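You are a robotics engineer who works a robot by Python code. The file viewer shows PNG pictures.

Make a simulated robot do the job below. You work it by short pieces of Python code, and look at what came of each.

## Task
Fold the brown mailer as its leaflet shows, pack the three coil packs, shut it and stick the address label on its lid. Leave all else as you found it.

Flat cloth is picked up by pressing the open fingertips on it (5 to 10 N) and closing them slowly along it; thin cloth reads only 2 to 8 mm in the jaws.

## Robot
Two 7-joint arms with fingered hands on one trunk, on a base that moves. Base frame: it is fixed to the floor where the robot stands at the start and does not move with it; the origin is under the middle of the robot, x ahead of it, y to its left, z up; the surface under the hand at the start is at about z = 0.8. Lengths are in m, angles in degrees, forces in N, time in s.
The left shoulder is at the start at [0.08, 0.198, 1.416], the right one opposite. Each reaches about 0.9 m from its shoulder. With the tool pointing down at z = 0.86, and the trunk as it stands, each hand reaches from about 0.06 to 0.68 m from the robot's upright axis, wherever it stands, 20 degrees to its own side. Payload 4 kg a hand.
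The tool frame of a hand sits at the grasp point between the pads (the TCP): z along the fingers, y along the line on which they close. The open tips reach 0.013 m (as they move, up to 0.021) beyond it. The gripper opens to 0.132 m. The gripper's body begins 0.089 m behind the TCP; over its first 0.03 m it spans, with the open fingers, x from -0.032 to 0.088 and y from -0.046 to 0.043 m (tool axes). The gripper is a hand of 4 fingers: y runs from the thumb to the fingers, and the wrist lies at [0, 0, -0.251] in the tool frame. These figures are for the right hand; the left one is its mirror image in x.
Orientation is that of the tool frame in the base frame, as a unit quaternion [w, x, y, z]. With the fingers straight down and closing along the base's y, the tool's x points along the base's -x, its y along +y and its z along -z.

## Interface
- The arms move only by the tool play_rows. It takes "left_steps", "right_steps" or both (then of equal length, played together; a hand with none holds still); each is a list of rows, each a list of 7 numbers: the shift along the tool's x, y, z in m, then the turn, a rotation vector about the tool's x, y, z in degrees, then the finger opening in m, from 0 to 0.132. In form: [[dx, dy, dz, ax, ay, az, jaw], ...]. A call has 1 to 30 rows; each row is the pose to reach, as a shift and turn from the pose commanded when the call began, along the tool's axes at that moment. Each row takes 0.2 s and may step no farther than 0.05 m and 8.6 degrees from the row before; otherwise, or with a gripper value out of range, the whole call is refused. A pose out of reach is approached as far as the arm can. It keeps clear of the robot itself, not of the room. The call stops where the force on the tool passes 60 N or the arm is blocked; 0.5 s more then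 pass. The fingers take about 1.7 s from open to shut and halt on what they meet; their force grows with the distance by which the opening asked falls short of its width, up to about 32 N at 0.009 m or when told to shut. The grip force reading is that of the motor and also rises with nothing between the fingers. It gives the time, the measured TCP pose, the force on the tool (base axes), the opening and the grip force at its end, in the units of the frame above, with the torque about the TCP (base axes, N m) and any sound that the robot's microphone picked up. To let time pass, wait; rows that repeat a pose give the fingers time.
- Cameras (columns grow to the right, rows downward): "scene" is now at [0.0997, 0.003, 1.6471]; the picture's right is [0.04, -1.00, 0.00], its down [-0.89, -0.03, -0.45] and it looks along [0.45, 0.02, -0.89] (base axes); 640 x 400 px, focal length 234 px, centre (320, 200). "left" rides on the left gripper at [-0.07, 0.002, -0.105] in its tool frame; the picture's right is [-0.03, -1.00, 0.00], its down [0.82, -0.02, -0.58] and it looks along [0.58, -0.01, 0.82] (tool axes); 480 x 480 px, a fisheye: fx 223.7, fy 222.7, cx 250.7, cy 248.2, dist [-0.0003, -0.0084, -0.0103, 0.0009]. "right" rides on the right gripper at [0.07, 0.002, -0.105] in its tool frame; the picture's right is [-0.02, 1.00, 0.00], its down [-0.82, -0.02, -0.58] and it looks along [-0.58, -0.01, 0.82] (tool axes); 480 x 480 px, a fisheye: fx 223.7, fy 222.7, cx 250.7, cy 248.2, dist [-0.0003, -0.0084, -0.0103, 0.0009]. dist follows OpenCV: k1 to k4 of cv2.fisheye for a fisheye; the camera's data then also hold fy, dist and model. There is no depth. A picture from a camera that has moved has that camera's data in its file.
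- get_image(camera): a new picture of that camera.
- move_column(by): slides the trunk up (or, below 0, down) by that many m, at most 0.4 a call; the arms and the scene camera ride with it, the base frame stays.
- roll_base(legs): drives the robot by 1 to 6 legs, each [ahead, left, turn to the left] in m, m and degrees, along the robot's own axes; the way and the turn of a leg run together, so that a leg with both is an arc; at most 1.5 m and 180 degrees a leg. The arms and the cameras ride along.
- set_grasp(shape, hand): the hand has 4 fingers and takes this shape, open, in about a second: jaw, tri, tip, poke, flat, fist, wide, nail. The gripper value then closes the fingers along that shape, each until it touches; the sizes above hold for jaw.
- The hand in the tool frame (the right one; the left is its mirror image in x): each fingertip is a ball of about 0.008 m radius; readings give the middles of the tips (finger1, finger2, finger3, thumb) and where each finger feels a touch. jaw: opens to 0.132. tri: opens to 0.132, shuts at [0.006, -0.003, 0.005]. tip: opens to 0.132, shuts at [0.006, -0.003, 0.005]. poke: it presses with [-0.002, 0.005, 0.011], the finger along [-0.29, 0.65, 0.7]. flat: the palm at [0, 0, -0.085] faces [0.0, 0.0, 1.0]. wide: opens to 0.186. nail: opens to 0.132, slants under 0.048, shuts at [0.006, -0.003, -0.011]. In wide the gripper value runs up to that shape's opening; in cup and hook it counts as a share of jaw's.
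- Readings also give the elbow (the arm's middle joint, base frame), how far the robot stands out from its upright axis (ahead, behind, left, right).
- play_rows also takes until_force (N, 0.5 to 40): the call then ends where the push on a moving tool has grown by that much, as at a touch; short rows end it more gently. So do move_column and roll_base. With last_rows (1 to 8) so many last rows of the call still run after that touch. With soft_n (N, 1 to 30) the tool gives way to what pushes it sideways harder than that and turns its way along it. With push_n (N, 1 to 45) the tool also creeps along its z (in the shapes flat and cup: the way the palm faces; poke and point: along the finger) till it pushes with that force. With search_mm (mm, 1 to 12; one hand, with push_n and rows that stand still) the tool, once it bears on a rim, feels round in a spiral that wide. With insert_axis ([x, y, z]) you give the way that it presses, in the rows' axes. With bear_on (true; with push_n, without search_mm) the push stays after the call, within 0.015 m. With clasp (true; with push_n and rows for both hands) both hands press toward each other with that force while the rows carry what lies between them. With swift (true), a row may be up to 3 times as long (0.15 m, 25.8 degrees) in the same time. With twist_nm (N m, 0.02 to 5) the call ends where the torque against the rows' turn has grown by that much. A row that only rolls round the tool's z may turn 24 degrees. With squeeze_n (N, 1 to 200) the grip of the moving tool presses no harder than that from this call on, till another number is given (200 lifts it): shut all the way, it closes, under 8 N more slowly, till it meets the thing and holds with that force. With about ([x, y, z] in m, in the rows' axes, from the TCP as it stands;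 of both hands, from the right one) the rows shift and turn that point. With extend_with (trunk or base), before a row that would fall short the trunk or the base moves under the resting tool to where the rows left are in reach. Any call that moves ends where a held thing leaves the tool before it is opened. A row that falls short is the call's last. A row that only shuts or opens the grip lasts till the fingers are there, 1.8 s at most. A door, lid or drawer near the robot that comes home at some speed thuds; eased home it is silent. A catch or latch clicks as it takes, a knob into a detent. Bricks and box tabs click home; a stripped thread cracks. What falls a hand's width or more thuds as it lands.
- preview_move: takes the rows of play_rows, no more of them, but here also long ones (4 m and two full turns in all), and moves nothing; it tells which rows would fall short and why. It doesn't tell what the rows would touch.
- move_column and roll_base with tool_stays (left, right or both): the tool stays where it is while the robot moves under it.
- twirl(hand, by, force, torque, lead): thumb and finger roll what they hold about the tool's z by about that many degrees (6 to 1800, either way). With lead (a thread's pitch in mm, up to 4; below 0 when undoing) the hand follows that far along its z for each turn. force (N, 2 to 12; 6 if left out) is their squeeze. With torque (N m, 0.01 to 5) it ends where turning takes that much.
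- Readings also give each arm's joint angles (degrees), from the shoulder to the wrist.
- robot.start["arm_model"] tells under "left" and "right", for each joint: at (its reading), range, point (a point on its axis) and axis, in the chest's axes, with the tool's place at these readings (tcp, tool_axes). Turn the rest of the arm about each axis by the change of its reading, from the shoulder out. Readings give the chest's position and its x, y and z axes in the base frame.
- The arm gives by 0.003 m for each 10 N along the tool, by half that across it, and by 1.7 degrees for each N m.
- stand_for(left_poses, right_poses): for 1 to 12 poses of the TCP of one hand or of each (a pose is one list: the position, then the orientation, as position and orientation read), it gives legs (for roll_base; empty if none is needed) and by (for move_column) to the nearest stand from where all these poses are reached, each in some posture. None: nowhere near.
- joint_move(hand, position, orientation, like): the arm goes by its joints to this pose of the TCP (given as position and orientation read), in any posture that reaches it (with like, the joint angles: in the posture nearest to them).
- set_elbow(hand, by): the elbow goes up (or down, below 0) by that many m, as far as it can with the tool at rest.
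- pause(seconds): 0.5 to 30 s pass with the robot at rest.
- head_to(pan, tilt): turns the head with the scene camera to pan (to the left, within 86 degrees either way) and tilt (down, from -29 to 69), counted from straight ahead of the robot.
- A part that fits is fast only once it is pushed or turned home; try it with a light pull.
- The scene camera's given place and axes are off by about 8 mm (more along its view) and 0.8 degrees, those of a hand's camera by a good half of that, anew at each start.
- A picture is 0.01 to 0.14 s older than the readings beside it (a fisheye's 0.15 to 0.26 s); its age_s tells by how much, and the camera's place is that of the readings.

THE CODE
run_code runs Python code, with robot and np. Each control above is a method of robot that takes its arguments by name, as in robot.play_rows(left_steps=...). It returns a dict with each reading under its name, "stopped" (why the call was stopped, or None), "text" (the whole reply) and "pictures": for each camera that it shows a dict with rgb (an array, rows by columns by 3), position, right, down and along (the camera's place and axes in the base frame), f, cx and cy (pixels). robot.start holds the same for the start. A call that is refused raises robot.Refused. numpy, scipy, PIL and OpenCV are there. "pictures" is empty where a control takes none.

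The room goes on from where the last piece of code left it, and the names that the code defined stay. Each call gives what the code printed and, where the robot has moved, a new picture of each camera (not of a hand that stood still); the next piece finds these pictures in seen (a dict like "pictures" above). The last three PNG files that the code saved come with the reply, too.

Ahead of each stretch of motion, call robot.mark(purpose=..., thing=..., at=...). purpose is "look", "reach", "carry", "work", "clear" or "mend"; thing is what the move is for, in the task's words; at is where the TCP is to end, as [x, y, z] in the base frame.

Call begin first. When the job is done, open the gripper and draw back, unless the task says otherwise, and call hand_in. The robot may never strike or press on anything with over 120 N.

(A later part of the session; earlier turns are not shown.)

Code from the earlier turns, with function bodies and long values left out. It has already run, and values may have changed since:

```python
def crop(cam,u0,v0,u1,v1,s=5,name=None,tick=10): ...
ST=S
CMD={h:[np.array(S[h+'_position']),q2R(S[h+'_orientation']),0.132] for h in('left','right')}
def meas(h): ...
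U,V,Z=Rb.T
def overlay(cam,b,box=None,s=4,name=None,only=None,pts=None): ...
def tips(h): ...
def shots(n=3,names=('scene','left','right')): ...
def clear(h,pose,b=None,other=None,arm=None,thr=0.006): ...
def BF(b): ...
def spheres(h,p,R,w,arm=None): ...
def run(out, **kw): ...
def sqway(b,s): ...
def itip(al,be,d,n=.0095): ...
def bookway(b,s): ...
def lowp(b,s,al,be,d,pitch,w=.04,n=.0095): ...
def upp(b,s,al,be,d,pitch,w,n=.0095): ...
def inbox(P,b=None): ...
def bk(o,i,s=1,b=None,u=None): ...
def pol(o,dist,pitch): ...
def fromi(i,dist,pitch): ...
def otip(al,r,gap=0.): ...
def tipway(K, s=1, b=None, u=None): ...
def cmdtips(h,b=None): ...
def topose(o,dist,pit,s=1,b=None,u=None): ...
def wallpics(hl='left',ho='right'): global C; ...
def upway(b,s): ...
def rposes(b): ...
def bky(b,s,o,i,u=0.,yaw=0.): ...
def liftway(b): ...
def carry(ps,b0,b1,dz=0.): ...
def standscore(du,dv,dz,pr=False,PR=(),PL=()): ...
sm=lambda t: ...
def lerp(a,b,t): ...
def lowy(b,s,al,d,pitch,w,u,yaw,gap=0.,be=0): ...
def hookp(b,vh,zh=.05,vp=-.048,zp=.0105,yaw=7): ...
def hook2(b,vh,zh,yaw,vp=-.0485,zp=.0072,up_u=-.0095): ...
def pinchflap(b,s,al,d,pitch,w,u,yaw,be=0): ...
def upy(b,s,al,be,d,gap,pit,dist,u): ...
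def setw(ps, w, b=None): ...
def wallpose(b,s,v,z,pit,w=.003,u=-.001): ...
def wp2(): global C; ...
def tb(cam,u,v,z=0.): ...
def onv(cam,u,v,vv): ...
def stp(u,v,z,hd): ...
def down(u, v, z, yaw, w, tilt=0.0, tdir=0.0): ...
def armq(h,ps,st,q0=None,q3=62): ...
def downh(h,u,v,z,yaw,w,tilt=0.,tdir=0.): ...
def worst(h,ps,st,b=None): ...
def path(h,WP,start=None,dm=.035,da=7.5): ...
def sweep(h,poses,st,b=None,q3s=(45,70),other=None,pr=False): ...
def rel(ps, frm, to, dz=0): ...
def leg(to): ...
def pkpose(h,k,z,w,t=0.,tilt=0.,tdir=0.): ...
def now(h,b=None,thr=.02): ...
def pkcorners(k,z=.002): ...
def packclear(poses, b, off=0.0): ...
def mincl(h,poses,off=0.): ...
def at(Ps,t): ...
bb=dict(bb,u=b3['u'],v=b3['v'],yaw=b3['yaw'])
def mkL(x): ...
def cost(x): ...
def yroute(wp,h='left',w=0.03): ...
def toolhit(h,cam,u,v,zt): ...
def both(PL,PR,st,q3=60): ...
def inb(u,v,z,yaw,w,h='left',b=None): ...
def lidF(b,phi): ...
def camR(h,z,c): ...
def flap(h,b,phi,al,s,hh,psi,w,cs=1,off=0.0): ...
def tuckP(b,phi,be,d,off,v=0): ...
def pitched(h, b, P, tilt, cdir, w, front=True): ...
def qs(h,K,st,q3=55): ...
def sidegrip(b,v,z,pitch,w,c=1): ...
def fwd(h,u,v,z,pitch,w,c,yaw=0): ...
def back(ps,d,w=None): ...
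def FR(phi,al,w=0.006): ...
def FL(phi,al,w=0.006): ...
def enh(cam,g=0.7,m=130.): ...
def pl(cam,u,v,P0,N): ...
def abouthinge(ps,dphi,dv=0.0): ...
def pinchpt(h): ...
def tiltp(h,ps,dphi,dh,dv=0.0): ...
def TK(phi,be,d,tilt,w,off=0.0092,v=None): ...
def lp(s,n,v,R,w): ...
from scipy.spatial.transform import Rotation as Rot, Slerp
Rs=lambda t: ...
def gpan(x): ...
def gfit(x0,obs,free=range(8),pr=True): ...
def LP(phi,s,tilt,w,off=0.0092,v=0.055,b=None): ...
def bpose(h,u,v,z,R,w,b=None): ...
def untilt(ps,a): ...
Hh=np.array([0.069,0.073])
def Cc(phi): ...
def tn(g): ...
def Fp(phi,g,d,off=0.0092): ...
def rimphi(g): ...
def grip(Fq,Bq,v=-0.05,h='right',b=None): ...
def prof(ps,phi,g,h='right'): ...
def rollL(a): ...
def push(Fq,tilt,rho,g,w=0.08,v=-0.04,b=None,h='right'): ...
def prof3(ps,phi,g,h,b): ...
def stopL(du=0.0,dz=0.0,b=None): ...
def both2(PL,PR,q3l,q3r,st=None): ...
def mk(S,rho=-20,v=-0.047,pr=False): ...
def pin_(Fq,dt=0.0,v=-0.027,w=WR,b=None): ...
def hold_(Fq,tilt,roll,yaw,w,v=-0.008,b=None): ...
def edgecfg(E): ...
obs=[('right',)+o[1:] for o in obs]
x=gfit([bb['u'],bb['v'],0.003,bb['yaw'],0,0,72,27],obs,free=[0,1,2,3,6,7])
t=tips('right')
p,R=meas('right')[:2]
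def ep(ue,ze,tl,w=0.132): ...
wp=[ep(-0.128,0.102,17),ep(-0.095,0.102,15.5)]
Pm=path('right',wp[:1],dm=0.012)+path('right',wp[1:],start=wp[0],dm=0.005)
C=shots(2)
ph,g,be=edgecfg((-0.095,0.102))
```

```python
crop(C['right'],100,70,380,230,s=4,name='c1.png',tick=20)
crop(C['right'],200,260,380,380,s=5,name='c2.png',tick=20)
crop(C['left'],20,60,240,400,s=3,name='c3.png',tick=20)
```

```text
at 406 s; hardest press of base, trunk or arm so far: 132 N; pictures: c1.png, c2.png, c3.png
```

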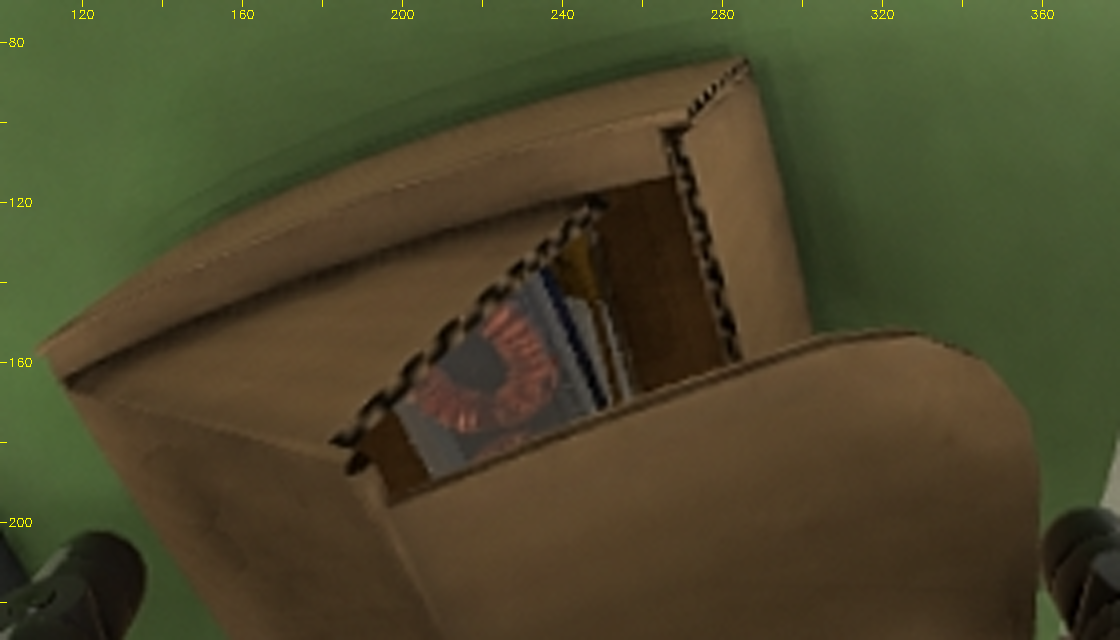

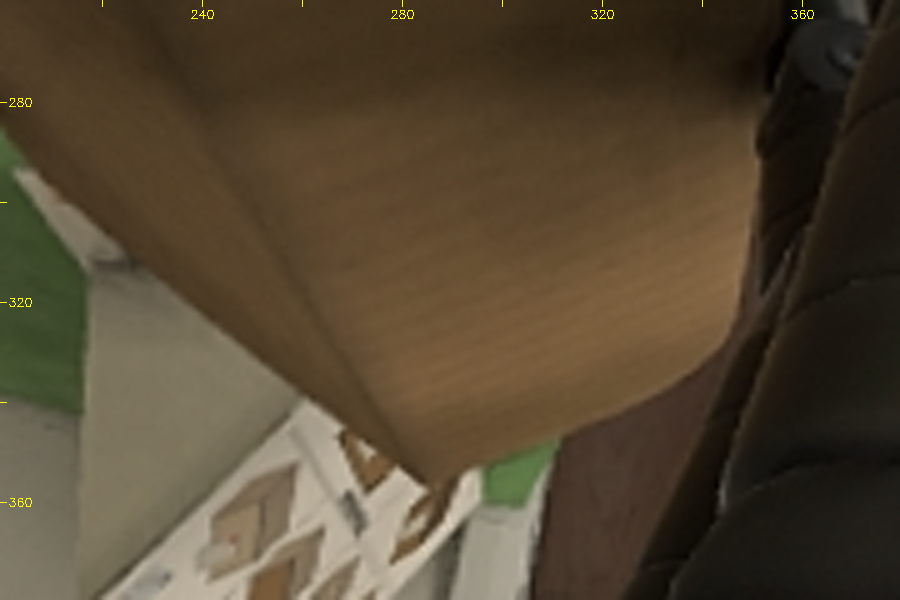

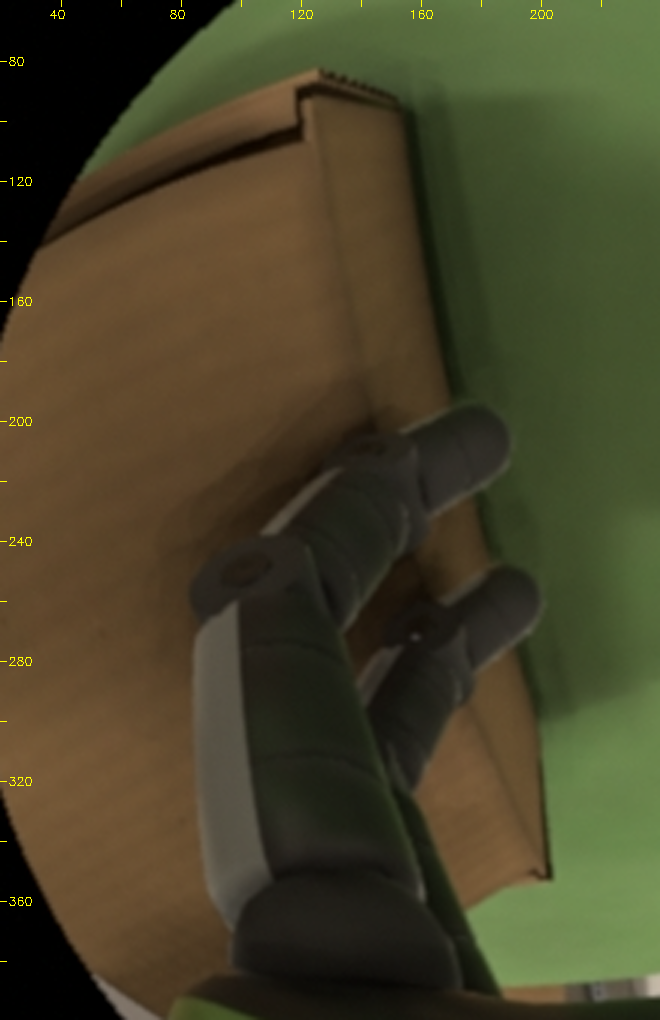

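```python
obs=[('right','oR',0,286,85),('right','oR',2,109,157),('right','front',1,269,103),('right','lid',0,116,166),('right','lid',1,188,188),('right','tuck',0,197,195),('right','tuck',3,358,178),('right','tuck',4,346,325),('right','lid',2,286,358),
('left','lid',0,121+5,106+3.5),('left','oR',2,126+5,83+3.5),('left','oR',3,155+5,94+3.5),('left','oL',2,203+5,352+3.5)]
x=gfit([bb['u'],bb['v'],0.003,bb['yaw'],0,0,58,68],obs,free=[0,1,2,3,4,6,7])
x=gfit([bb['u'],bb['v'],0.003,bb['yaw'],0,0,58,68],obs[:9],free=[0,1,2,3,6,7])
for ph in (58,50,46,42): print(ph,prof3(meas('left')[:2]+(0.07,),ph,70,'left',dict(bb,u=x[0],v=x[1],yaw=x[3])))
```

```text
[   6.    2.   15.   -1.    5.    4.   16.   -1.    1.   -4.   -4.   -3.   -8.    4.    0.    0.    0.   -8.   74.  219.   72.  250.   35.  189.  -85. -286.]
{'u': 0.0151, 'v': 0.1429, 'z': -0.0121, 'yaw': 12.596, 'pitch': -3.4048, 'roll': 0.0, 'lid': 60.3614, 'tuck': 54.1825}
[ 1. -0. -1.  2.  4.  1.  0.  3.  1. -3. -3. -1. -1.  0. -1.  1. -0. -1.]
{'u': 0.0213, 'v': 0.1388, 'z': 0.0024, 'yaw': 11.0292, 'pitch': 0.0, 'roll': 0.0, 'lid': 61.7793, 'tuck': 56.4801}
58 lid tip 5.5 dist -5.1; back tip 4.3 dist -4.6
50 lid tip 5.5 dist -5.5; back tip 4.3 dist -4.6
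46 lid tip 5.5 dist -5.8; back tip 4.3 dist -4.6
42 lid tip 5.5 dist -6.1; back tip 4.3 dist -4.6
at 406 s; hardest press of base, trunk or arm so far: 132 N; pictures: none, as the robot has not moved
```

```python
obs=obs[:9]+[('left','lid',3,121-5,106-3.5),('left','oL',2,126-5,83-3.5),('left','oL',3,155-5,94-3.5),('left','oR',2,203-5,352-3.5)]
x=gfit([bb['u'],bb['v'],0.003,bb['yaw'],0,0,58,68],obs,free=[0,1,2,3,4,6,7])
obs2=obs[:9]+[(c,n,i,a+5,b_+3.5) for c,n,i,a,b_ in obs[9:]]
x=gfit([bb['u'],bb['v'],0.003,bb['yaw'],0,0,58,68],obs2,free=[0,1,2,3,4,6,7])
obs2=obs[:9]+[(c,n,i,a+10,b_+7) for c,n,i,a,b_ in obs[9:]]
x=gfit([bb['u'],bb['v'],0.003,bb['yaw'],0,0,58,68],obs2,free=[0,1,2,3,4,6,7])
p,R=meas('left')[:2]; print(inbox(p+R@np.array([0.0189,0.0548,-0.002])))
p,R=meas('right')[:2]; print(inbox(p+R@np.array([-0.0207,0.0667,-0.007])))
```

```text
[ 4. -1. -0.  1.  7. -1.  1.  1.  1. -3. -3. -0.  0. -0. -1.  1. -0. -0.  6. -3. -3. -2. -0. -1.  5.  8.]
{'u': 0.0198, 'v': 0.1376, 'z': 0.0022, 'yaw': 10.8198, 'pitch': -0.1056, 'roll': 0.0, 'lid': 61.1141, 'tuck': 58.4105}
[ 2. -1. -1. -0.  8. -1. -0. -0.  1. -3. -3. -1. -0.  0. -2.  1. -2. -0.  5. -5. -4. -4. -1. -4. -0.  6.]
{'u': 0.0222, 'v': 0.1374, 'z': 0.0016, 'yaw': 10.3181, 'pitch': 0.8046, 'roll': 0.0, 'lid': 60.5057, 'tuck': 58.0274}
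[ 1. -1. -3. -1.  7. -1. -2. -1.  1. -4. -3. -2. -0.  1. -4.  1. -3. -1.  4. -7. -4. -7. -2. -7. -4.  3.]
{'u': 0.0244, 'v': 0.1372, 'z': 0.0014, 'yaw': 9.843, 'pitch': 1.4794, 'roll': 0.0, 'lid': 60.2483, 'tuck': 57.4381}
[0.0753 0.0005 0.0716]
[-0.102  -0.0142  0.1084]
at 406 s; hardest press of base, trunk or arm so far: 132 N; pictures: none, as the robot has not moved
```

```python
bb.update(u=0.0205,v=0.138,yaw=10.7,lid=61,tuck=58); eub,evb=BF(bb)[1][:,0],BF(bb)[1][:,1]
print(inbox(CMD['right'][0]+CMD['right'][1]@np.array([-0.018,0.074,0.005])))
wp=[hold_((-0.085,0.096),14.5,14,-12,0.132,-0.013),hold_((-0.048,0.097),13,14,-12,0.132,-0.013)]
Pm=path('right',wp,dm=0.0055)
print(len(Pm),both2([CMD['left']],Pm,14,55))
E=(-0.047,0.110); ph,g,be=edgecfg(E); print(ph,g,be,clear('right',wp[-1],dict(bb,lid=ph,tuck=be)))
P_,r_,nm=spheres('right',*wp[-1]); print(inbox(P_[[n=='tip' for n in nm]]).round(3))
robot.mark(purpose='work',thing="fold the mailer's tuck flap by its free edge",at=[float(x) for x in Pm[-1][0]])
r=run({'right':Pm+[Pm[-1]]*2},until_force=12)
print([inbox(t).round(4).tolist() for t in tips('right')])
C=shots(2); overlay(C['right'],dict(bb,lid=ph,tuck=be),s=2,name='c1.png',only=['front','back','lid','tuck','oR','dR'])
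```

```text
[-0.1069 -0.0109  0.094 ]
12 ('40pt 38pt 36pt 35pt 34pt 33pt 33pt 34pd 34pd 33pm 32cm 30cp', -10)
44.04080353070352 69.7495285783385 115.70872504763497 ['lid/prox 6', 'tuck/dist -5']
[[ 0.091 -0.051  0.129]
 [-0.048 -0.013  0.097]
 [ 0.084 -0.085  0.121]
 [-0.055 -0.047  0.088]]
t 408.7 stopped: None
  right p [0.428  0.0685 0.9116] err [-1.  -1.8 -1.9] 0.3 F [-2.8, -0.3, 0.4] T [-0.01, 0.03, 0.08] w 0.1322 g 0.1 q [ -17.    5.   48.   53.   44. -108. -124.]
  * left_mean force [4.68, 2.73, 4.77]
  * left_touch [None, [0.0183, 0.0623, -0.0087], None, None]
  * right_mean force [-3.06, -0.48, -0.37]
  * right_touch [None, [-0.0202, 0.0659, -0.0057], None, None]
  * right joints allow a turn about the tool's z of [310.0, -50.0]
  * hardest press of base, trunk or arm so far 132 N
  * stops so far 4
[[-0.0563, -0.0486, 0.0854], [-0.0496, -0.0148, 0.0936], [0.09, -0.0519, 0.1281], [0.0828, -0.086, 0.1191]]
at 409 s; hardest press of base, trunk or arm so far: 132 N; pictures: scene, right, c1.png
```

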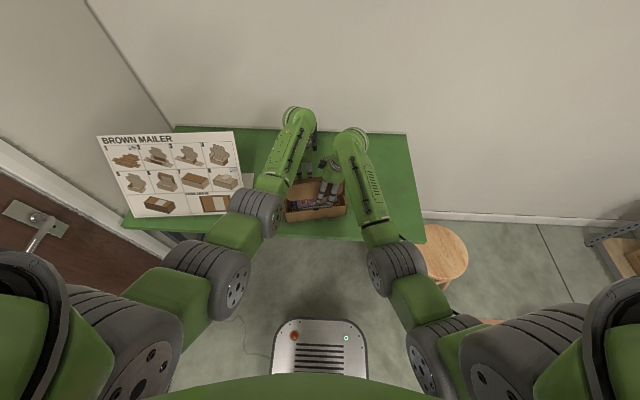

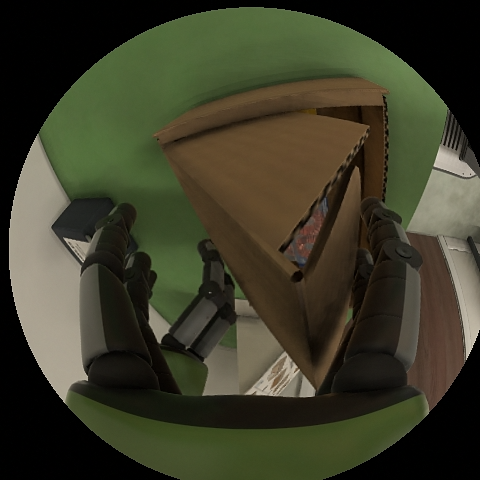

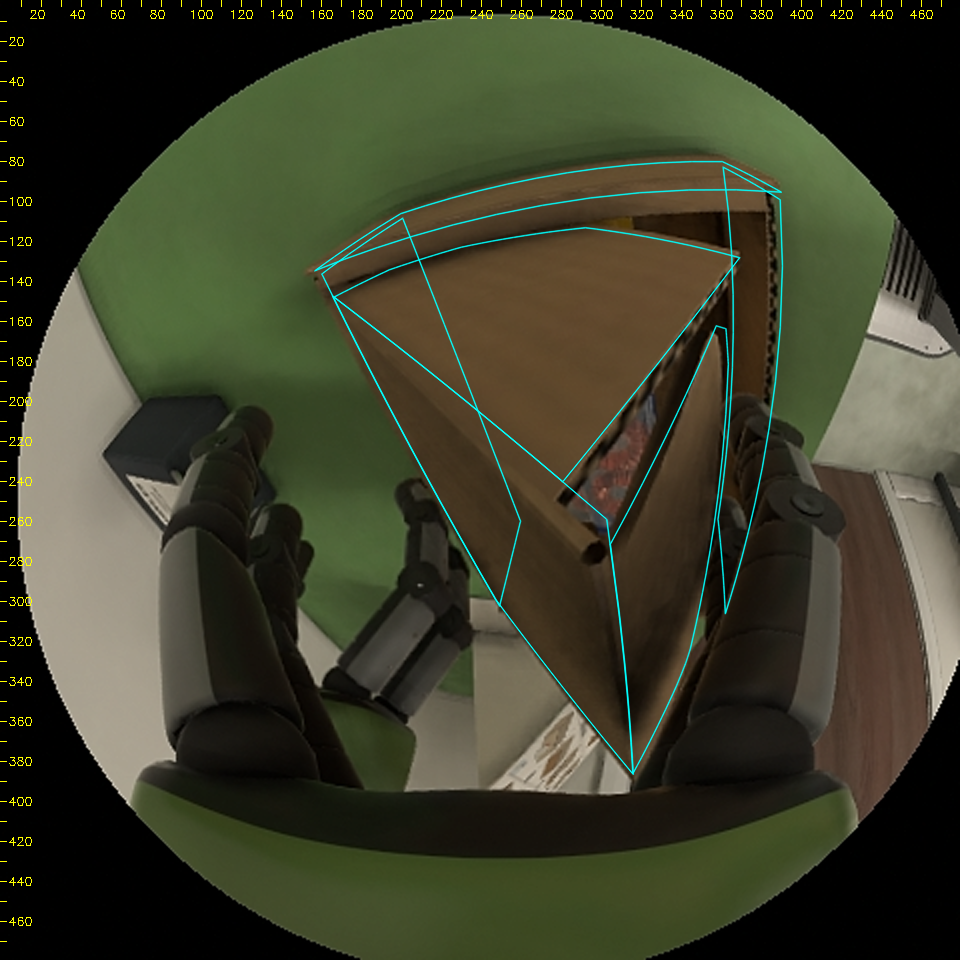

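```python
crop(C['scene'],270,165,365,235,s=10,name='c1.png',tick=10)
crop(C['right'],140,60,420,320,s=4,name='c2.png',tick=20)
crop(C['left'],20,40,260,400,s=3,name='c3.png',tick=20)
print([inbox(t).round(4).tolist() for t in tips('left')])
P_,r_,nm=spheres('left',*CMD['left']); print(inbox(P_[[n=='tip' for n in nm]]).round(4)); print(inbox(P_[[n=='cam' for n in nm]]).round(3))
p,R=meas('left')[:2]; print(inbox(p+R@np.array([0.0183,0.0623,-0.0087])))
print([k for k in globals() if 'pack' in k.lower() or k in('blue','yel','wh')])
```

```text
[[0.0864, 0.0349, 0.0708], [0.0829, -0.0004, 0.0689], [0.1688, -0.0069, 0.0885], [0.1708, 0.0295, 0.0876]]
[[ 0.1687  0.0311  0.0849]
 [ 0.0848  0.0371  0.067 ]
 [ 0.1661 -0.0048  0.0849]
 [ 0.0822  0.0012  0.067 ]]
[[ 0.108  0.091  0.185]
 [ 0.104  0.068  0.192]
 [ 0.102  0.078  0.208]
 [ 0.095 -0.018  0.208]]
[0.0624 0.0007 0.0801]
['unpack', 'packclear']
at 409 s; hardest press of base, trunk or arm so far: 132 N; pictures: c1.png, c2.png, c3.png
```

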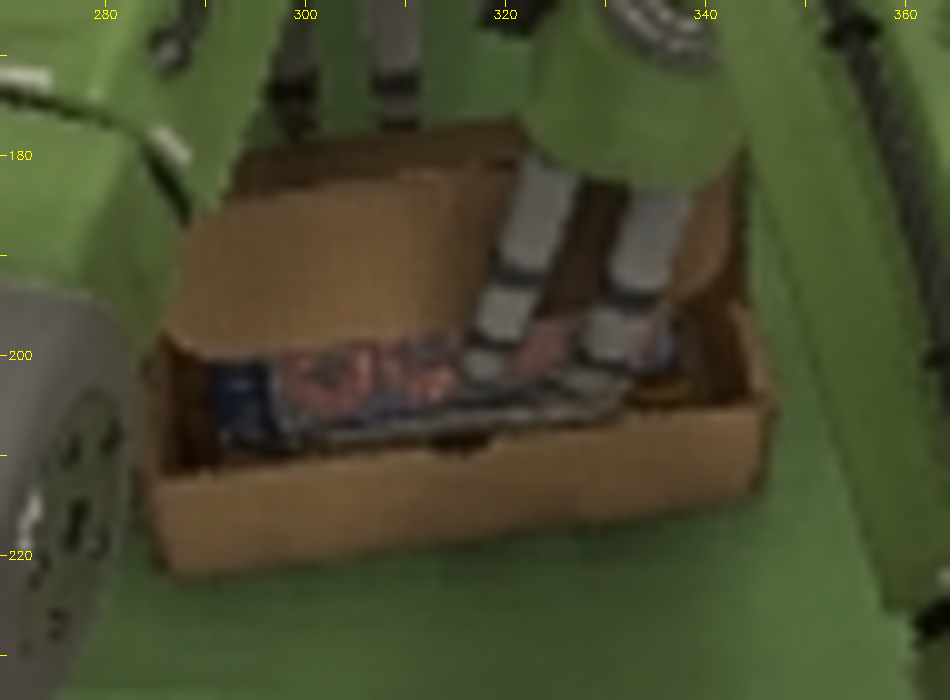

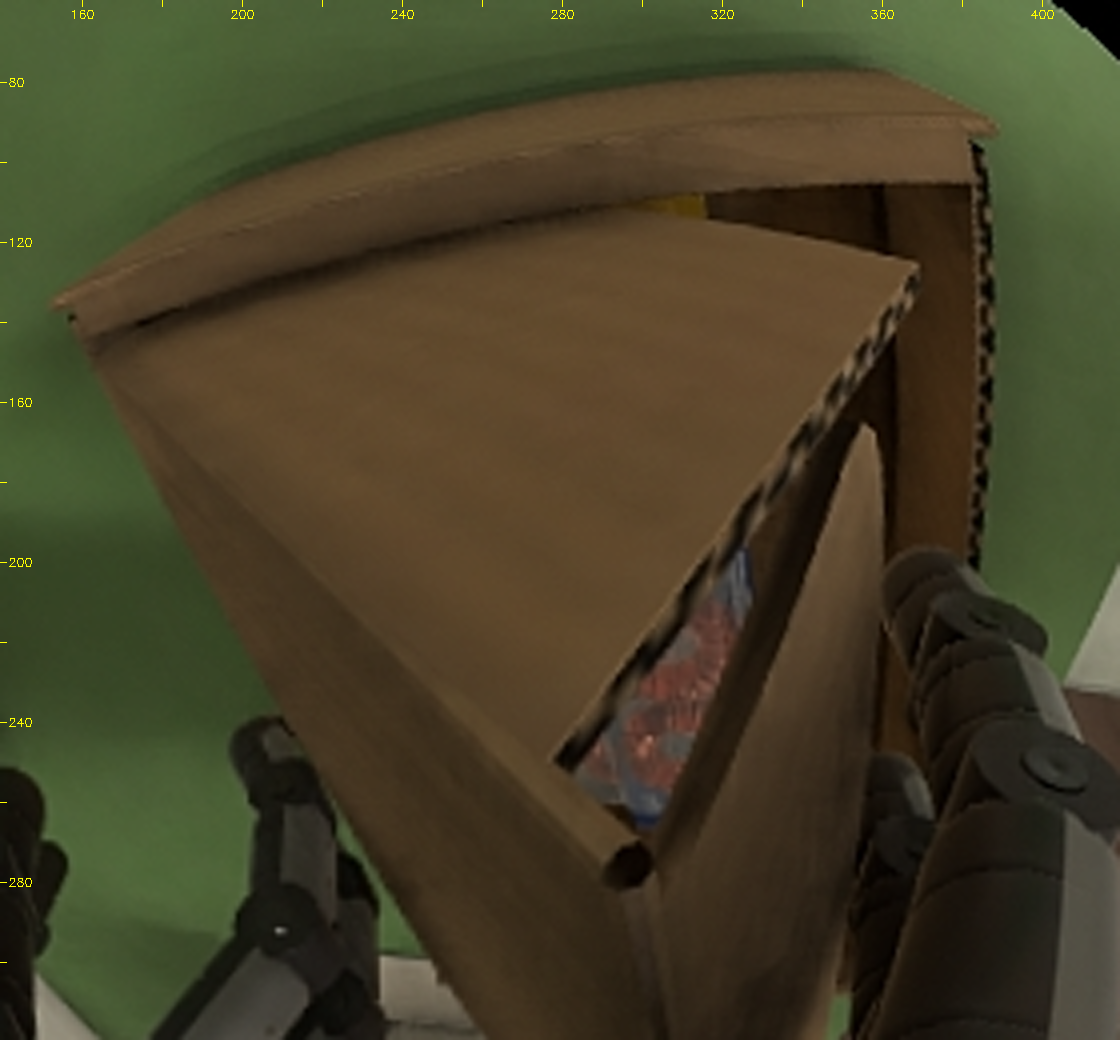

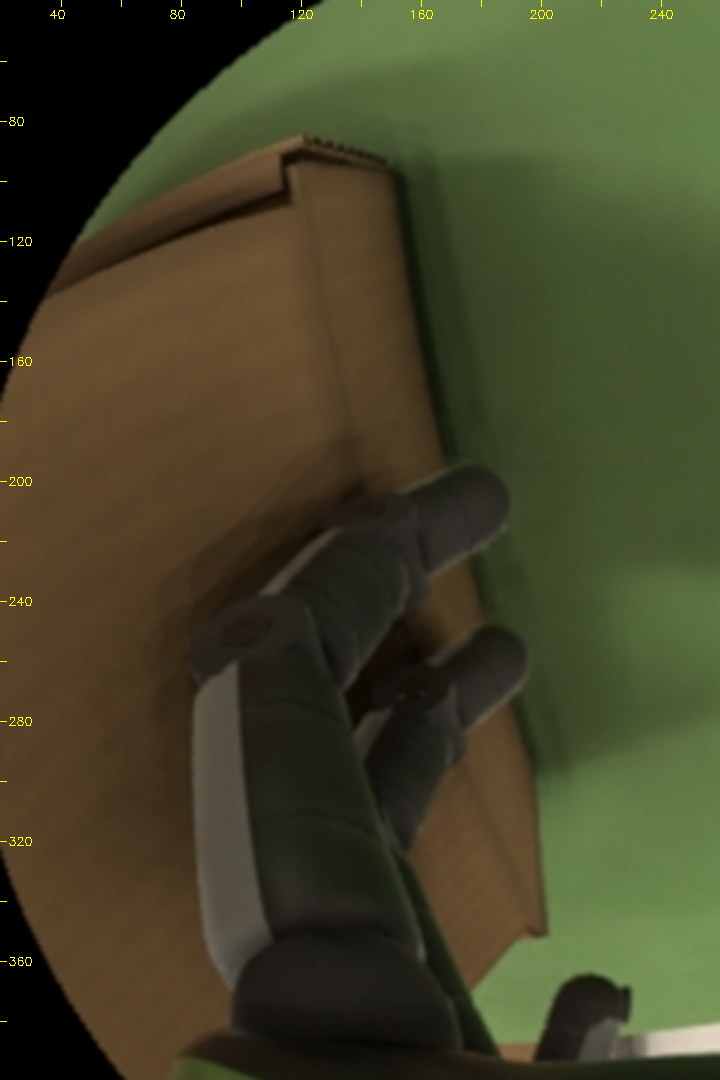

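```python
obs=[('right','oR',0,360,77),('right','oR',1,389,91),('right','oR',2,153,135),('right','front',1,383,95),('right','lid',0,163,147),('right','lid',1,297,275),
('left','lid',3,117-3,107-2),('left','oL',2,121-3,86-2),('left','oL',3,149-3,93-2),('left','oR',3,202-3,351-2)]
x=gfit([bb['u'],bb['v'],0.003,bb['yaw'],0,0,44,115],obs,free=[0,1,2,3,4,6])
x=gfit([bb['u'],bb['v'],0.003,bb['yaw'],0,0,44,115],obs[:6],free=[0,1,2,3,6])
def lidpt(ph,s,off=0.0092):
    f=np.radians(ph); return Hh+s*np.array([-np.sin(f),np.cos(f)])+off*np.array([np.cos(f),np.sin(f)])
def lp(ph,s,v,tilt,off=0.0092,w=0.07): return push(lidpt(ph,s,off),tilt,0,90,w,v,bb,'left')
bb.update(u=0.0188,v=0.138,yaw=10.5,lid=43,tuck=116); eub,evb=BF(bb)[1][:,0],BF(bb)[1][:,1]
wl=[lp(43.5,0.012,0.021,9,0.0105),lp(44,0.068,0.03,4),lp(55,0.072,0.03,4),lp(66,0.075,0.03,4)]
wr=[tuple(CMD['right']),hold_((-0.049,0.099),14,14,-12,0.132,-0.014),hold_((-0.057,0.099),20,14,-12,0.132,-0.016),hold_((-0.060,0.098),23,14,-12,0.132,-0.018)]
print(both2(wl,wr,14,50))
for a,b_,ph in zip(wl,wr,(43.5,44,55,66)):
    P_,r_,nm=spheres('right',*b_); T=inbox(P_[[n=='tip' for n in nm]])[1]; c=Cc(ph); g=np.degrees(np.arctan2(c[1]-T[2],c[0]-T[0]-0.0092)) if ph>50 else 71
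    print(ph,round(g),(c+0.064*tn(g)[0]).round(4),'L',clear('left',a,dict(bb,lid=ph,tuck=g+90-ph)),'R',clear('right',b_,dict(bb,lid=ph,tuck=g+90-ph)))
print(sweep('left',wl,ST,None,(14,25)))
```

```text
[ -2.   0.   1.  -0.  -0.   0.   7.  -0.  -1.   1.  -0.  -0.   2.   0.  -6.  -1.   3.   1.  -1. -46.]
{'u': 0.0215, 'v': 0.1361, 'z': 0.0026, 'yaw': 11.2274, 'pitch': 1.502, 'roll': 0.0, 'lid': 42.1036, 'tuck': 115.0}
[ 1.  0.  3.  1. -1.  1.  8.  1. -1.  2. -1. -2.]
{'u': 0.0194, 'v': 0.1359, 'z': 0.0043, 'yaw': 11.577, 'pitch': 0.0, 'roll': 0.0, 'lid': 43.7464, 'tuck': 115.0}
('35pp 40pc 47pp 44cp', -6)
43.5 71 [-0.0448  0.1104] L ['lid/dist -1'] R ['lid/prox 5', 'tuck/dist -4']
44 71 [-0.0456  0.1096] L ['lid/dist -0'] R ['tuck/dist -3']
55 83 [-0.0493  0.0869] L ['lid/tip -0'] R ['tuck/tip 1']
66 97 [-0.0468  0.0644] L ['lid/tip 0'] R ['tuck/tip 1']
q3 14: q1 -12..-11 q2>=30 q6>=-136 q7 -121..-106 e0.0 leaf 120@0 {}
q3 25: q1 -12..-11 q2>=25 q6>=-132 q7 -123..-108 e0.0 leaf 120@0 {}
None
at 409 s; hardest press of base, trunk or arm so far: 132 N; pictures: none, as the robot has not moved
```

```python
bb.update(u=0.019,v=0.137,yaw=11.1); eub,evb=BF(bb)[1][:,0],BF(bb)[1][:,1]
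wl=[lp(43.5,0.012,0.021,9,0.0105),lp(44.5,0.066,0.028,4),lp(56,0.072,0.028,4)]
wr=[tuple(CMD['right']),hold_((-0.051,0.100),16,14,-12,0.132,-0.014),hold_((-0.061,0.099),21,14,-12,0.132,-0.016)]
def lin(a,b,n):
    s=Slerp([0,1],Rot.from_matrix([a[1],b[1]]))
    return [(a[0]+(b[0]-a[0])*t,s(t).as_matrix(),a[2]+(b[2]-a[2])*t) for t in np.linspace(0,1,n+1)[1:]]
from scipy.spatial.transform import Rotation as Rot, Slerp
PL=lin(CMD['left'],wl[0],3)+lin(wl[0],wl[1],8)+lin(wl[1],wl[2],4)
PR=[wr[0]]*3+lin(wr[0],wr[1],8)+lin(wr[1],wr[2],4)
print(both2(PL,PR,14,50))
robot.mark(purpose='work',thing="shut the mailer's lid, tuck flap guided inside",at=[float(x) for x in PL[-1][0]])
r=run({'left':PL+[PL[-1]]*2,'right':PR+[PR[-1]]*2},until_force=14)
print([inbox(t).round(4).tolist() for t in tips('right')]); print([inbox(t).round(4).tolist() for t in tips('left')])
C=shots(2); overlay(C['right'],dict(bb,lid=56,tuck=113),s=2,name='c1.png',only=['front','back','lid','tuck','oR','dR'])
```

```text
('33pp 34pp 35pp 36pp 37pp 39pp 40pp 41pp 42pp 43pp 44pp 44pp 45pp 46pp 46pp', -4)
t 413.6 stopped: None
  left p [0.4354 0.1571 0.9311] err [3.1 0.3 2.2] 0.6 F [5.1, 4.4, 5.5] T [-0.02, 0.16, -0.03] w 0.0696 g 0.1 q [ -12.   25.   34.   48.   45. -128. -111.]
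  right p [0.4135 0.058  0.9229] err [-0.9  0.  -2. ] 0.5 F [-2.8, -3.4, -3.5] T [-0.07, -0.17, 0.19] w 0.1327 g 0.1 q [ -18.   -6.   51.   66.   38. -104. -125.]
  * left_mean force [5.17, 3.86, 5.39]
  * left_touch [[-0.0189, 0.0493, 0.0107], [0.0199, 0.0485, 0.0099], None, None]
  * right_mean force [-2.88, -2.42, -3.18]
  * right_touch [None, [-0.0195, 0.068, -0.0024], None, None]
  * left joints allow a turn about the tool's z of [60.0, -290.0]
  * right joints allow a turn about the tool's z of [300.0, -50.0]
  * hardest press of base, trunk or arm so far 132 N
  * stops so far 4
[[-0.0682, -0.0503, 0.0873], [-0.0623, -0.0158, 0.0969], [0.0708, -0.0566, 0.1493], [0.0637, -0.0907, 0.1405]]
[[0.0173, 0.0447, 0.1219], [0.0196, 0.0087, 0.1229], [0.1042, 0.0087, 0.1294], [0.1034, 0.0451, 0.1287]]
at 414 s; hardest press of base, trunk or arm so far: 132 N; pictures: scene, right, left, c1.png
```

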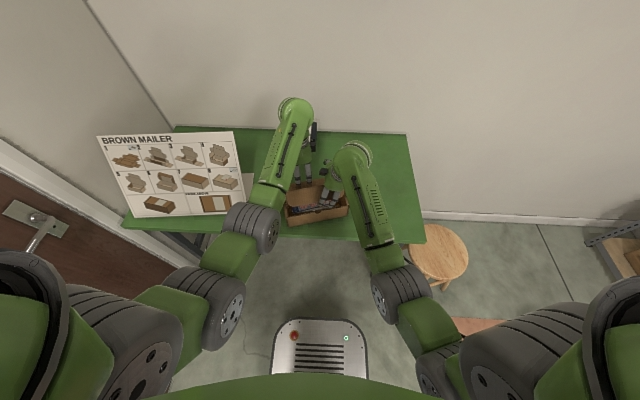

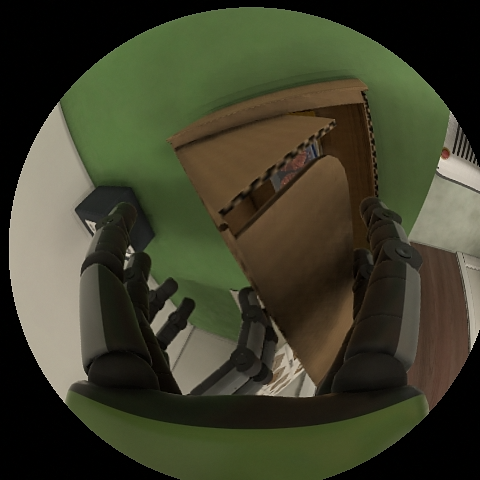

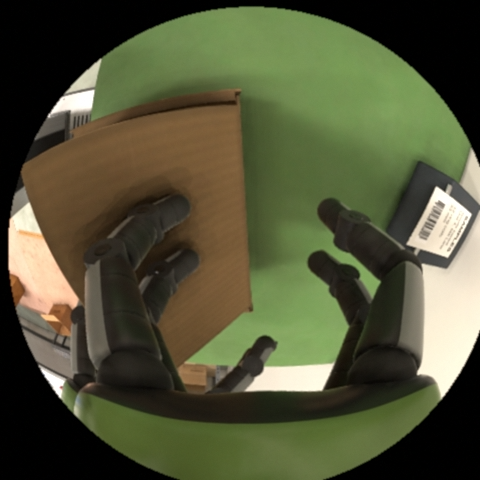

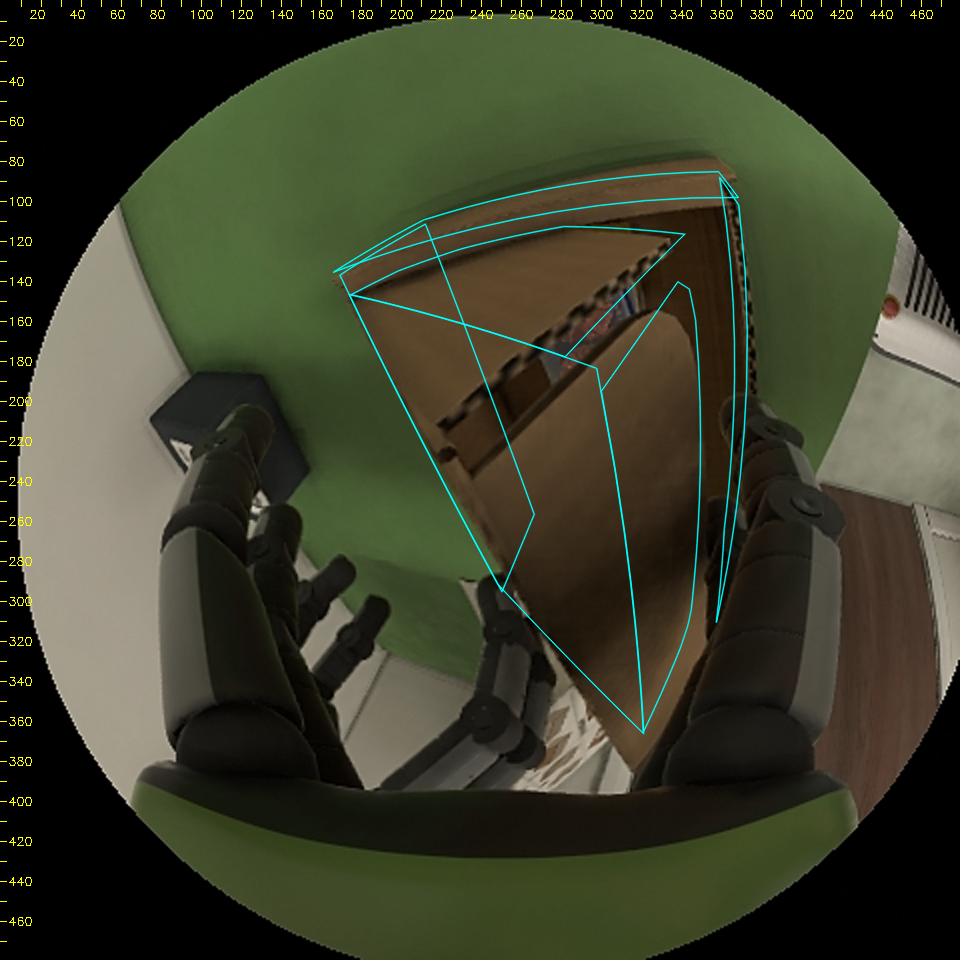

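```python
crop(C['right'],150,60,400,280,s=4,name='c1.png',tick=20)
crop(C['left'],10,70,290,400,s=3,name='c2.png',tick=20)
crop(C['scene'],270,165,365,235,s=10,name='c3.png',tick=10)
```

```text
at 414 s; hardest press of base, trunk or arm so far: 132 N; pictures: c1.png, c2.png, c3.png
```

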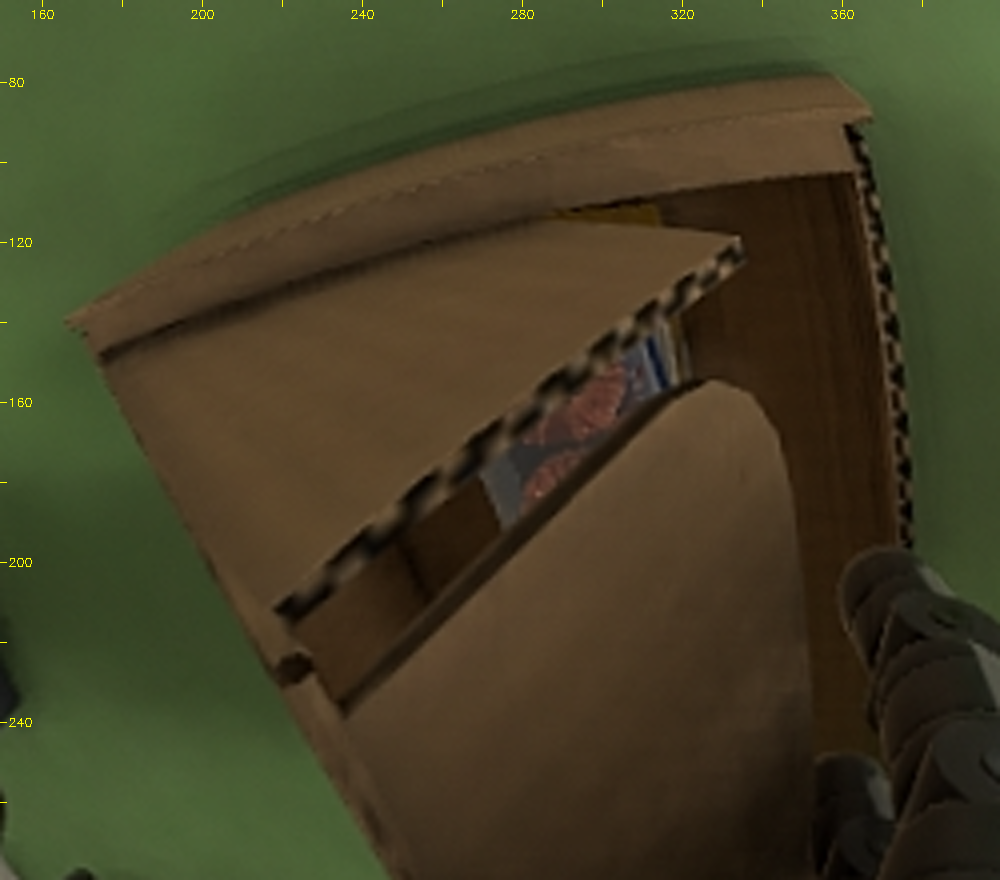

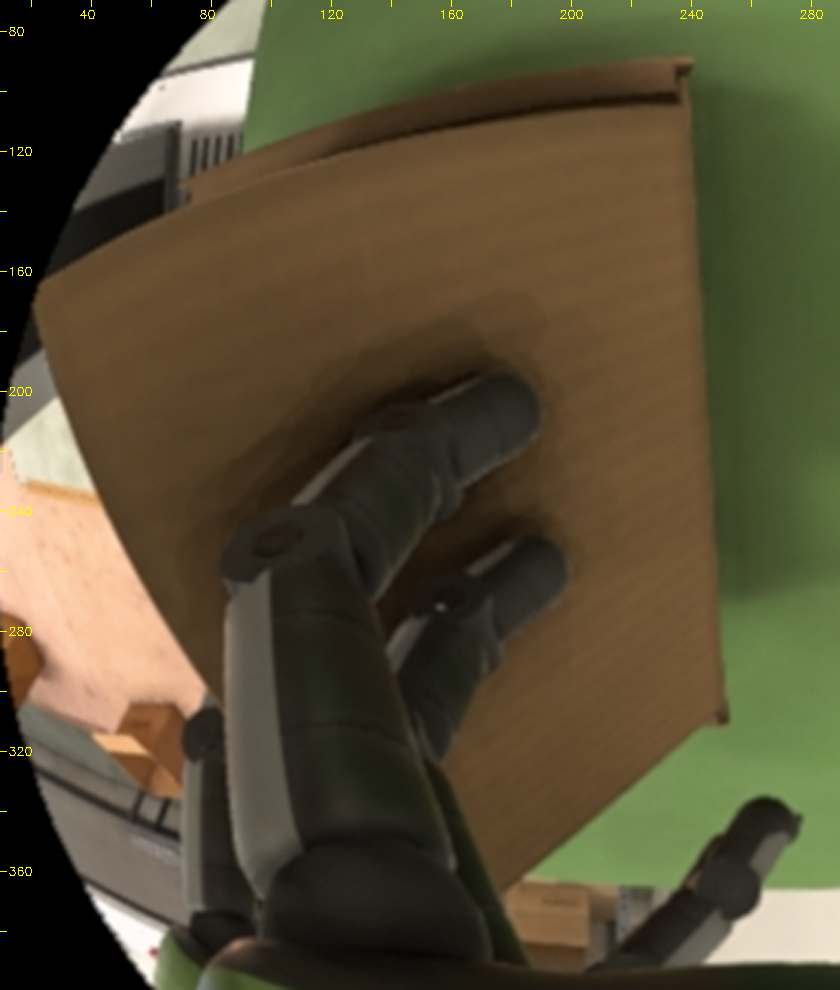

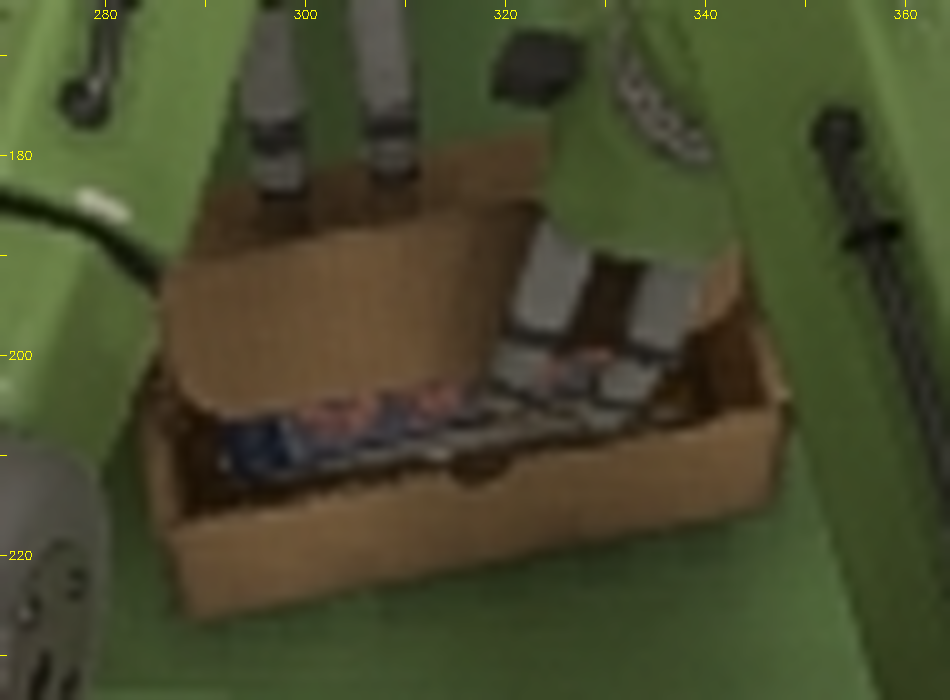

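```python
obs=[('right','oR',0,358,78),('right','oR',1,368,89),('right','oR',2,166,139),('right','front',1,363,91),('right','lid',0,174,150),('right','lid',1,222,227),('right','tuck',0,235,238),('right','tuck',3,345,176),
('left','lid',3,237-3,105-2),('left','oL',2,240-3,90-2),('left','oL',1,70-3,131-2),('left','oR',2,252-3,310-2),('left','lid',2,23-3,166-2)]
x=gfit([bb['u']-0.01,bb['v'],0.003,15,0,0,48,115],obs,free=[0,1,2,3,4,6,7])
x=gfit([bb['u']-0.01,bb['v'],0.003,15,0,0,48,115],obs,free=[0,1,2,3,6,7])
b2=dict(bb,u=x[0],v=x[1],yaw=x[3],lid=x[6],tuck=x[7])
p,R=meas('right')[:2]; print('R touch',inbox(p+R@np.array([-0.0195,0.068,-0.0024]),b2))
p,R=meas('left')[:2]; print('L touch',inbox(p+R@np.array([-0.0189, 0.0493, 0.0107]),b2),inbox(p+R@np.array([0.0199, 0.0485, 0.0099]),b2))
print([inbox(t,b2).round(4).tolist() for t in tips('right')]); print([inbox(t,b2).round(4).tolist() for t in tips('left')])
g=x[6]+x[7]-90; print('edge',Cc(x[6])+0.064*tn(g)[0],g)
R0=BF(b2)[1]; print(np.array([5.17,3.86,5.39])@R0,np.array([-2.88,-2.42,-3.18])@R0)
overlay(C['right'],b2,box=(140,50,420,400),s=3,name='c1.png',only=['front','back','lid','tuck','oR','dR'])
overlay(C['scene'],b2,box=(270,165,365,235),s=10,name='c2.png',only=['front','back','lid','tuck','oR','oL'])
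```

```text
[-1.  0.  3. -2.  1.  1.  8.  0.  2.  1.  1. -1. -5. -0.  0. -3.  5. -2.  1. -3.  1. -0.  3.  5. -3. -1.]
{'u': 0.0114, 'v': 0.1341, 'z': 0.0014, 'yaw': 15.1869, 'pitch': 1.754, 'roll': 0.0, 'lid': 43.8934, 'tuck': 113.8652}
[ 1.  1.  2. -1.  1.  2.  8.  1.  2.  2.  1. -2. -5. -1.  0. -3.  5. -3.  1. -4. -2.  0.  3.  4. -2. -1.]
{'u': 0.0096, 'v': 0.1338, 'z': 0.0033, 'yaw': 15.2625, 'pitch': 0.0, 'roll': 0.0, 'lid': 45.7346, 'tuck': 113.3868}
R touch [-0.0504 -0.0123  0.1057]
L touch [0.0247 0.0452 0.1167] [0.0227 0.0065 0.1179]
[[-0.0618, -0.0445, 0.0873], [-0.0534, -0.0105, 0.0969], [0.0765, -0.0609, 0.1493], [0.0669, -0.0944, 0.1405]]
[[0.0304, 0.044, 0.1219], [0.0301, 0.0079, 0.1229], [0.1144, 0.0018, 0.1294], [0.1163, 0.0381, 0.1287]]
edge [-0.0505  0.1074] 69.12143721877143
[6.3895 0.8961 5.39  ] [-3.6891 -0.7356 -3.18  ]
at 414 s; hardest press of base, trunk or arm so far: 132 N; pictures: c1.png, c2.png
```

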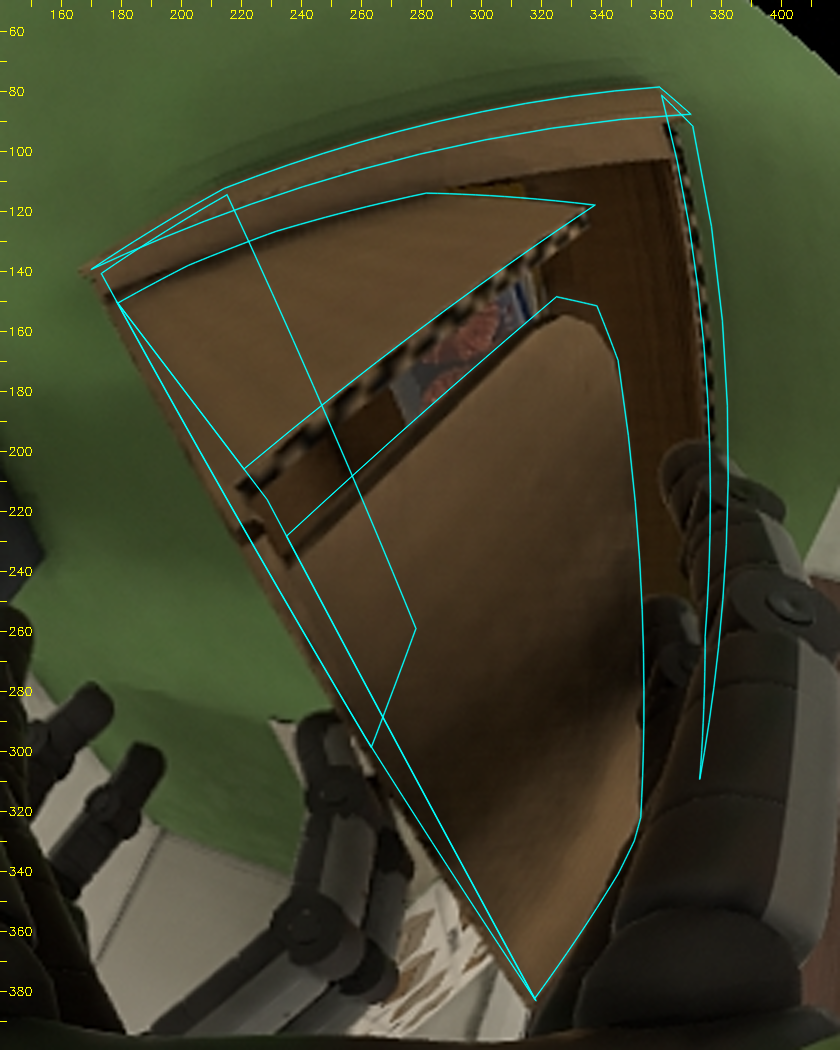

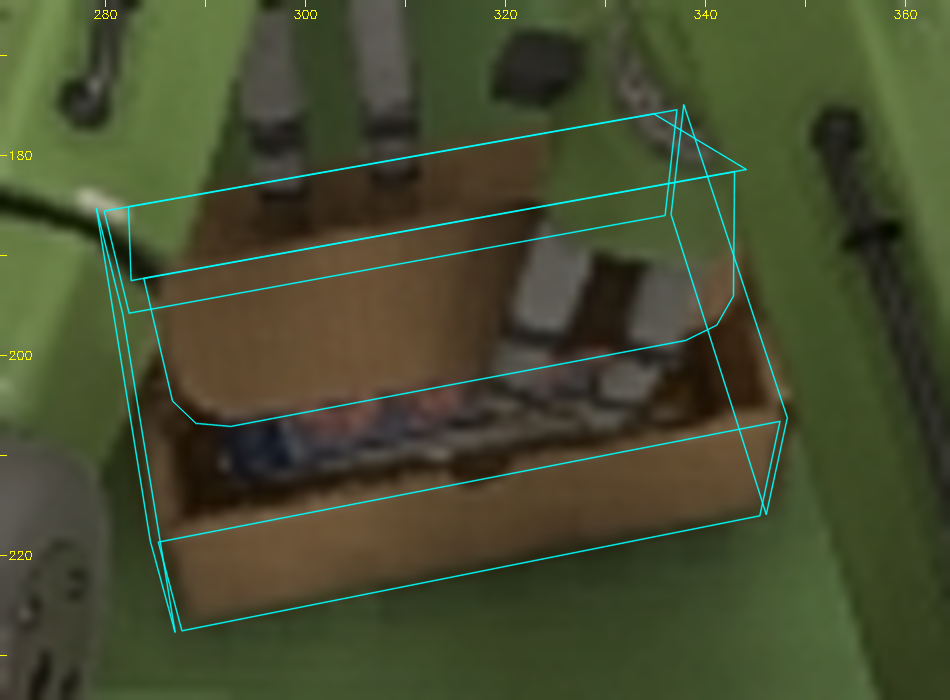

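```python
bb.update(u=0.0102,v=0.134,yaw=15.2,lid=45,tuck=113.5); eub,evb=BF(bb)[1][:,0],BF(bb)[1][:,1]
print(inbox(CMD['right'][0]+CMD['right'][1]@np.array([-0.018,0.074,0.005])))
r1=hold_((-0.0535,0.101),13,14,-14,0.132,-0.011); r2=hold_((-0.057,0.101),15,14,-14,0.132,-0.011)
L0=tuple(CMD['left']); l1=(L0[0]-0.004*Z+0.001*eub,L0[1],L0[2]); l2=(L0[0]-0.0125*Z+0.001*eub,L0[1],L0[2])
PR=lin(CMD['right'],r1,3)+lin(r1,r2,3); PL=lin(L0,l1,3)+lin(l1,l2,3)
print(both2(PL,PR,34,51))
for ph,g,ps in [(48,72,r1),(56,83,r2)]: print(clear('right',ps,dict(bb,lid=ph,tuck=g+90-ph)))
robot.mark(purpose='work',thing="shut the mailer's lid, tuck flap guided inside",at=[float(x) for x in PL[-1][0]])
r=run({'left':PL+[PL[-1]]*2,'right':PR+[PR[-1]]*2},until_force=14)
print([inbox(t).round(4).tolist() for t in tips('right')]); print([inbox(t).round(4).tolist() for t in tips('left')])
C=shots(2); overlay(C['right'],dict(bb,lid=56,tuck=116),box=(140,40,420,400),s=3,name='c1.png',only=['front','back','lid','tuck','oR','dR'])
```

```text
[-0.0527 -0.011   0.099 ]
('44pp 42pp 39pc 40cp 41pp 41pp', -2)
['tuck/tip -6']
['tuck/tip -0']
t 415.9 stopped: None
  left p [0.4339 0.1585 0.9182] err [0.8 1.2 1.8] 0.3 F [-0.1, 0.0, 4.4] T [-0.13, 0.12, -0.01] w 0.0706 g 0.0 q [ -12.   25.   32.   48.   43. -126. -113.]
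  right p [0.4117 0.06   0.9198] err [-1.6 -1.  -0.1] 0.5 F [-1.7, -1.6, -0.8] T [-0.03, -0.03, 0.12] w 0.132 g 0.1 q [ -17.   -0.   51.   58.   44. -110. -125.]
  * left_mean force [0.57, 0.22, 5.21]
  * left_touch [None, [0.0231, 0.0449, 0.0146], None, None]
  * right_mean force [-2.39, -1.75, -1.12]
  * right_touch [None, [-0.0196, 0.0692, 0.0081], None, None]
  * left joints allow a turn about the tool's z of [60.0, -290.0]
  * right joints allow a turn about the tool's z of [310.0, -50.0]
  * hardest press of base, trunk or arm so far 132 N
  * stops so far 4
[[-0.0668, -0.0455, 0.0916], [-0.0591, -0.0117, 0.1007], [0.078, -0.0542, 0.1384], [0.0697, -0.0881, 0.1295]]
[[0.0294, 0.0457, 0.1109], [0.0265, 0.01, 0.1101], [0.113, 0.0035, 0.1162], [0.1151, 0.0398, 0.1156]]
at 416 s; hardest press of base, trunk or arm so far: 132 N; pictures: scene, right, left, c1.png
```

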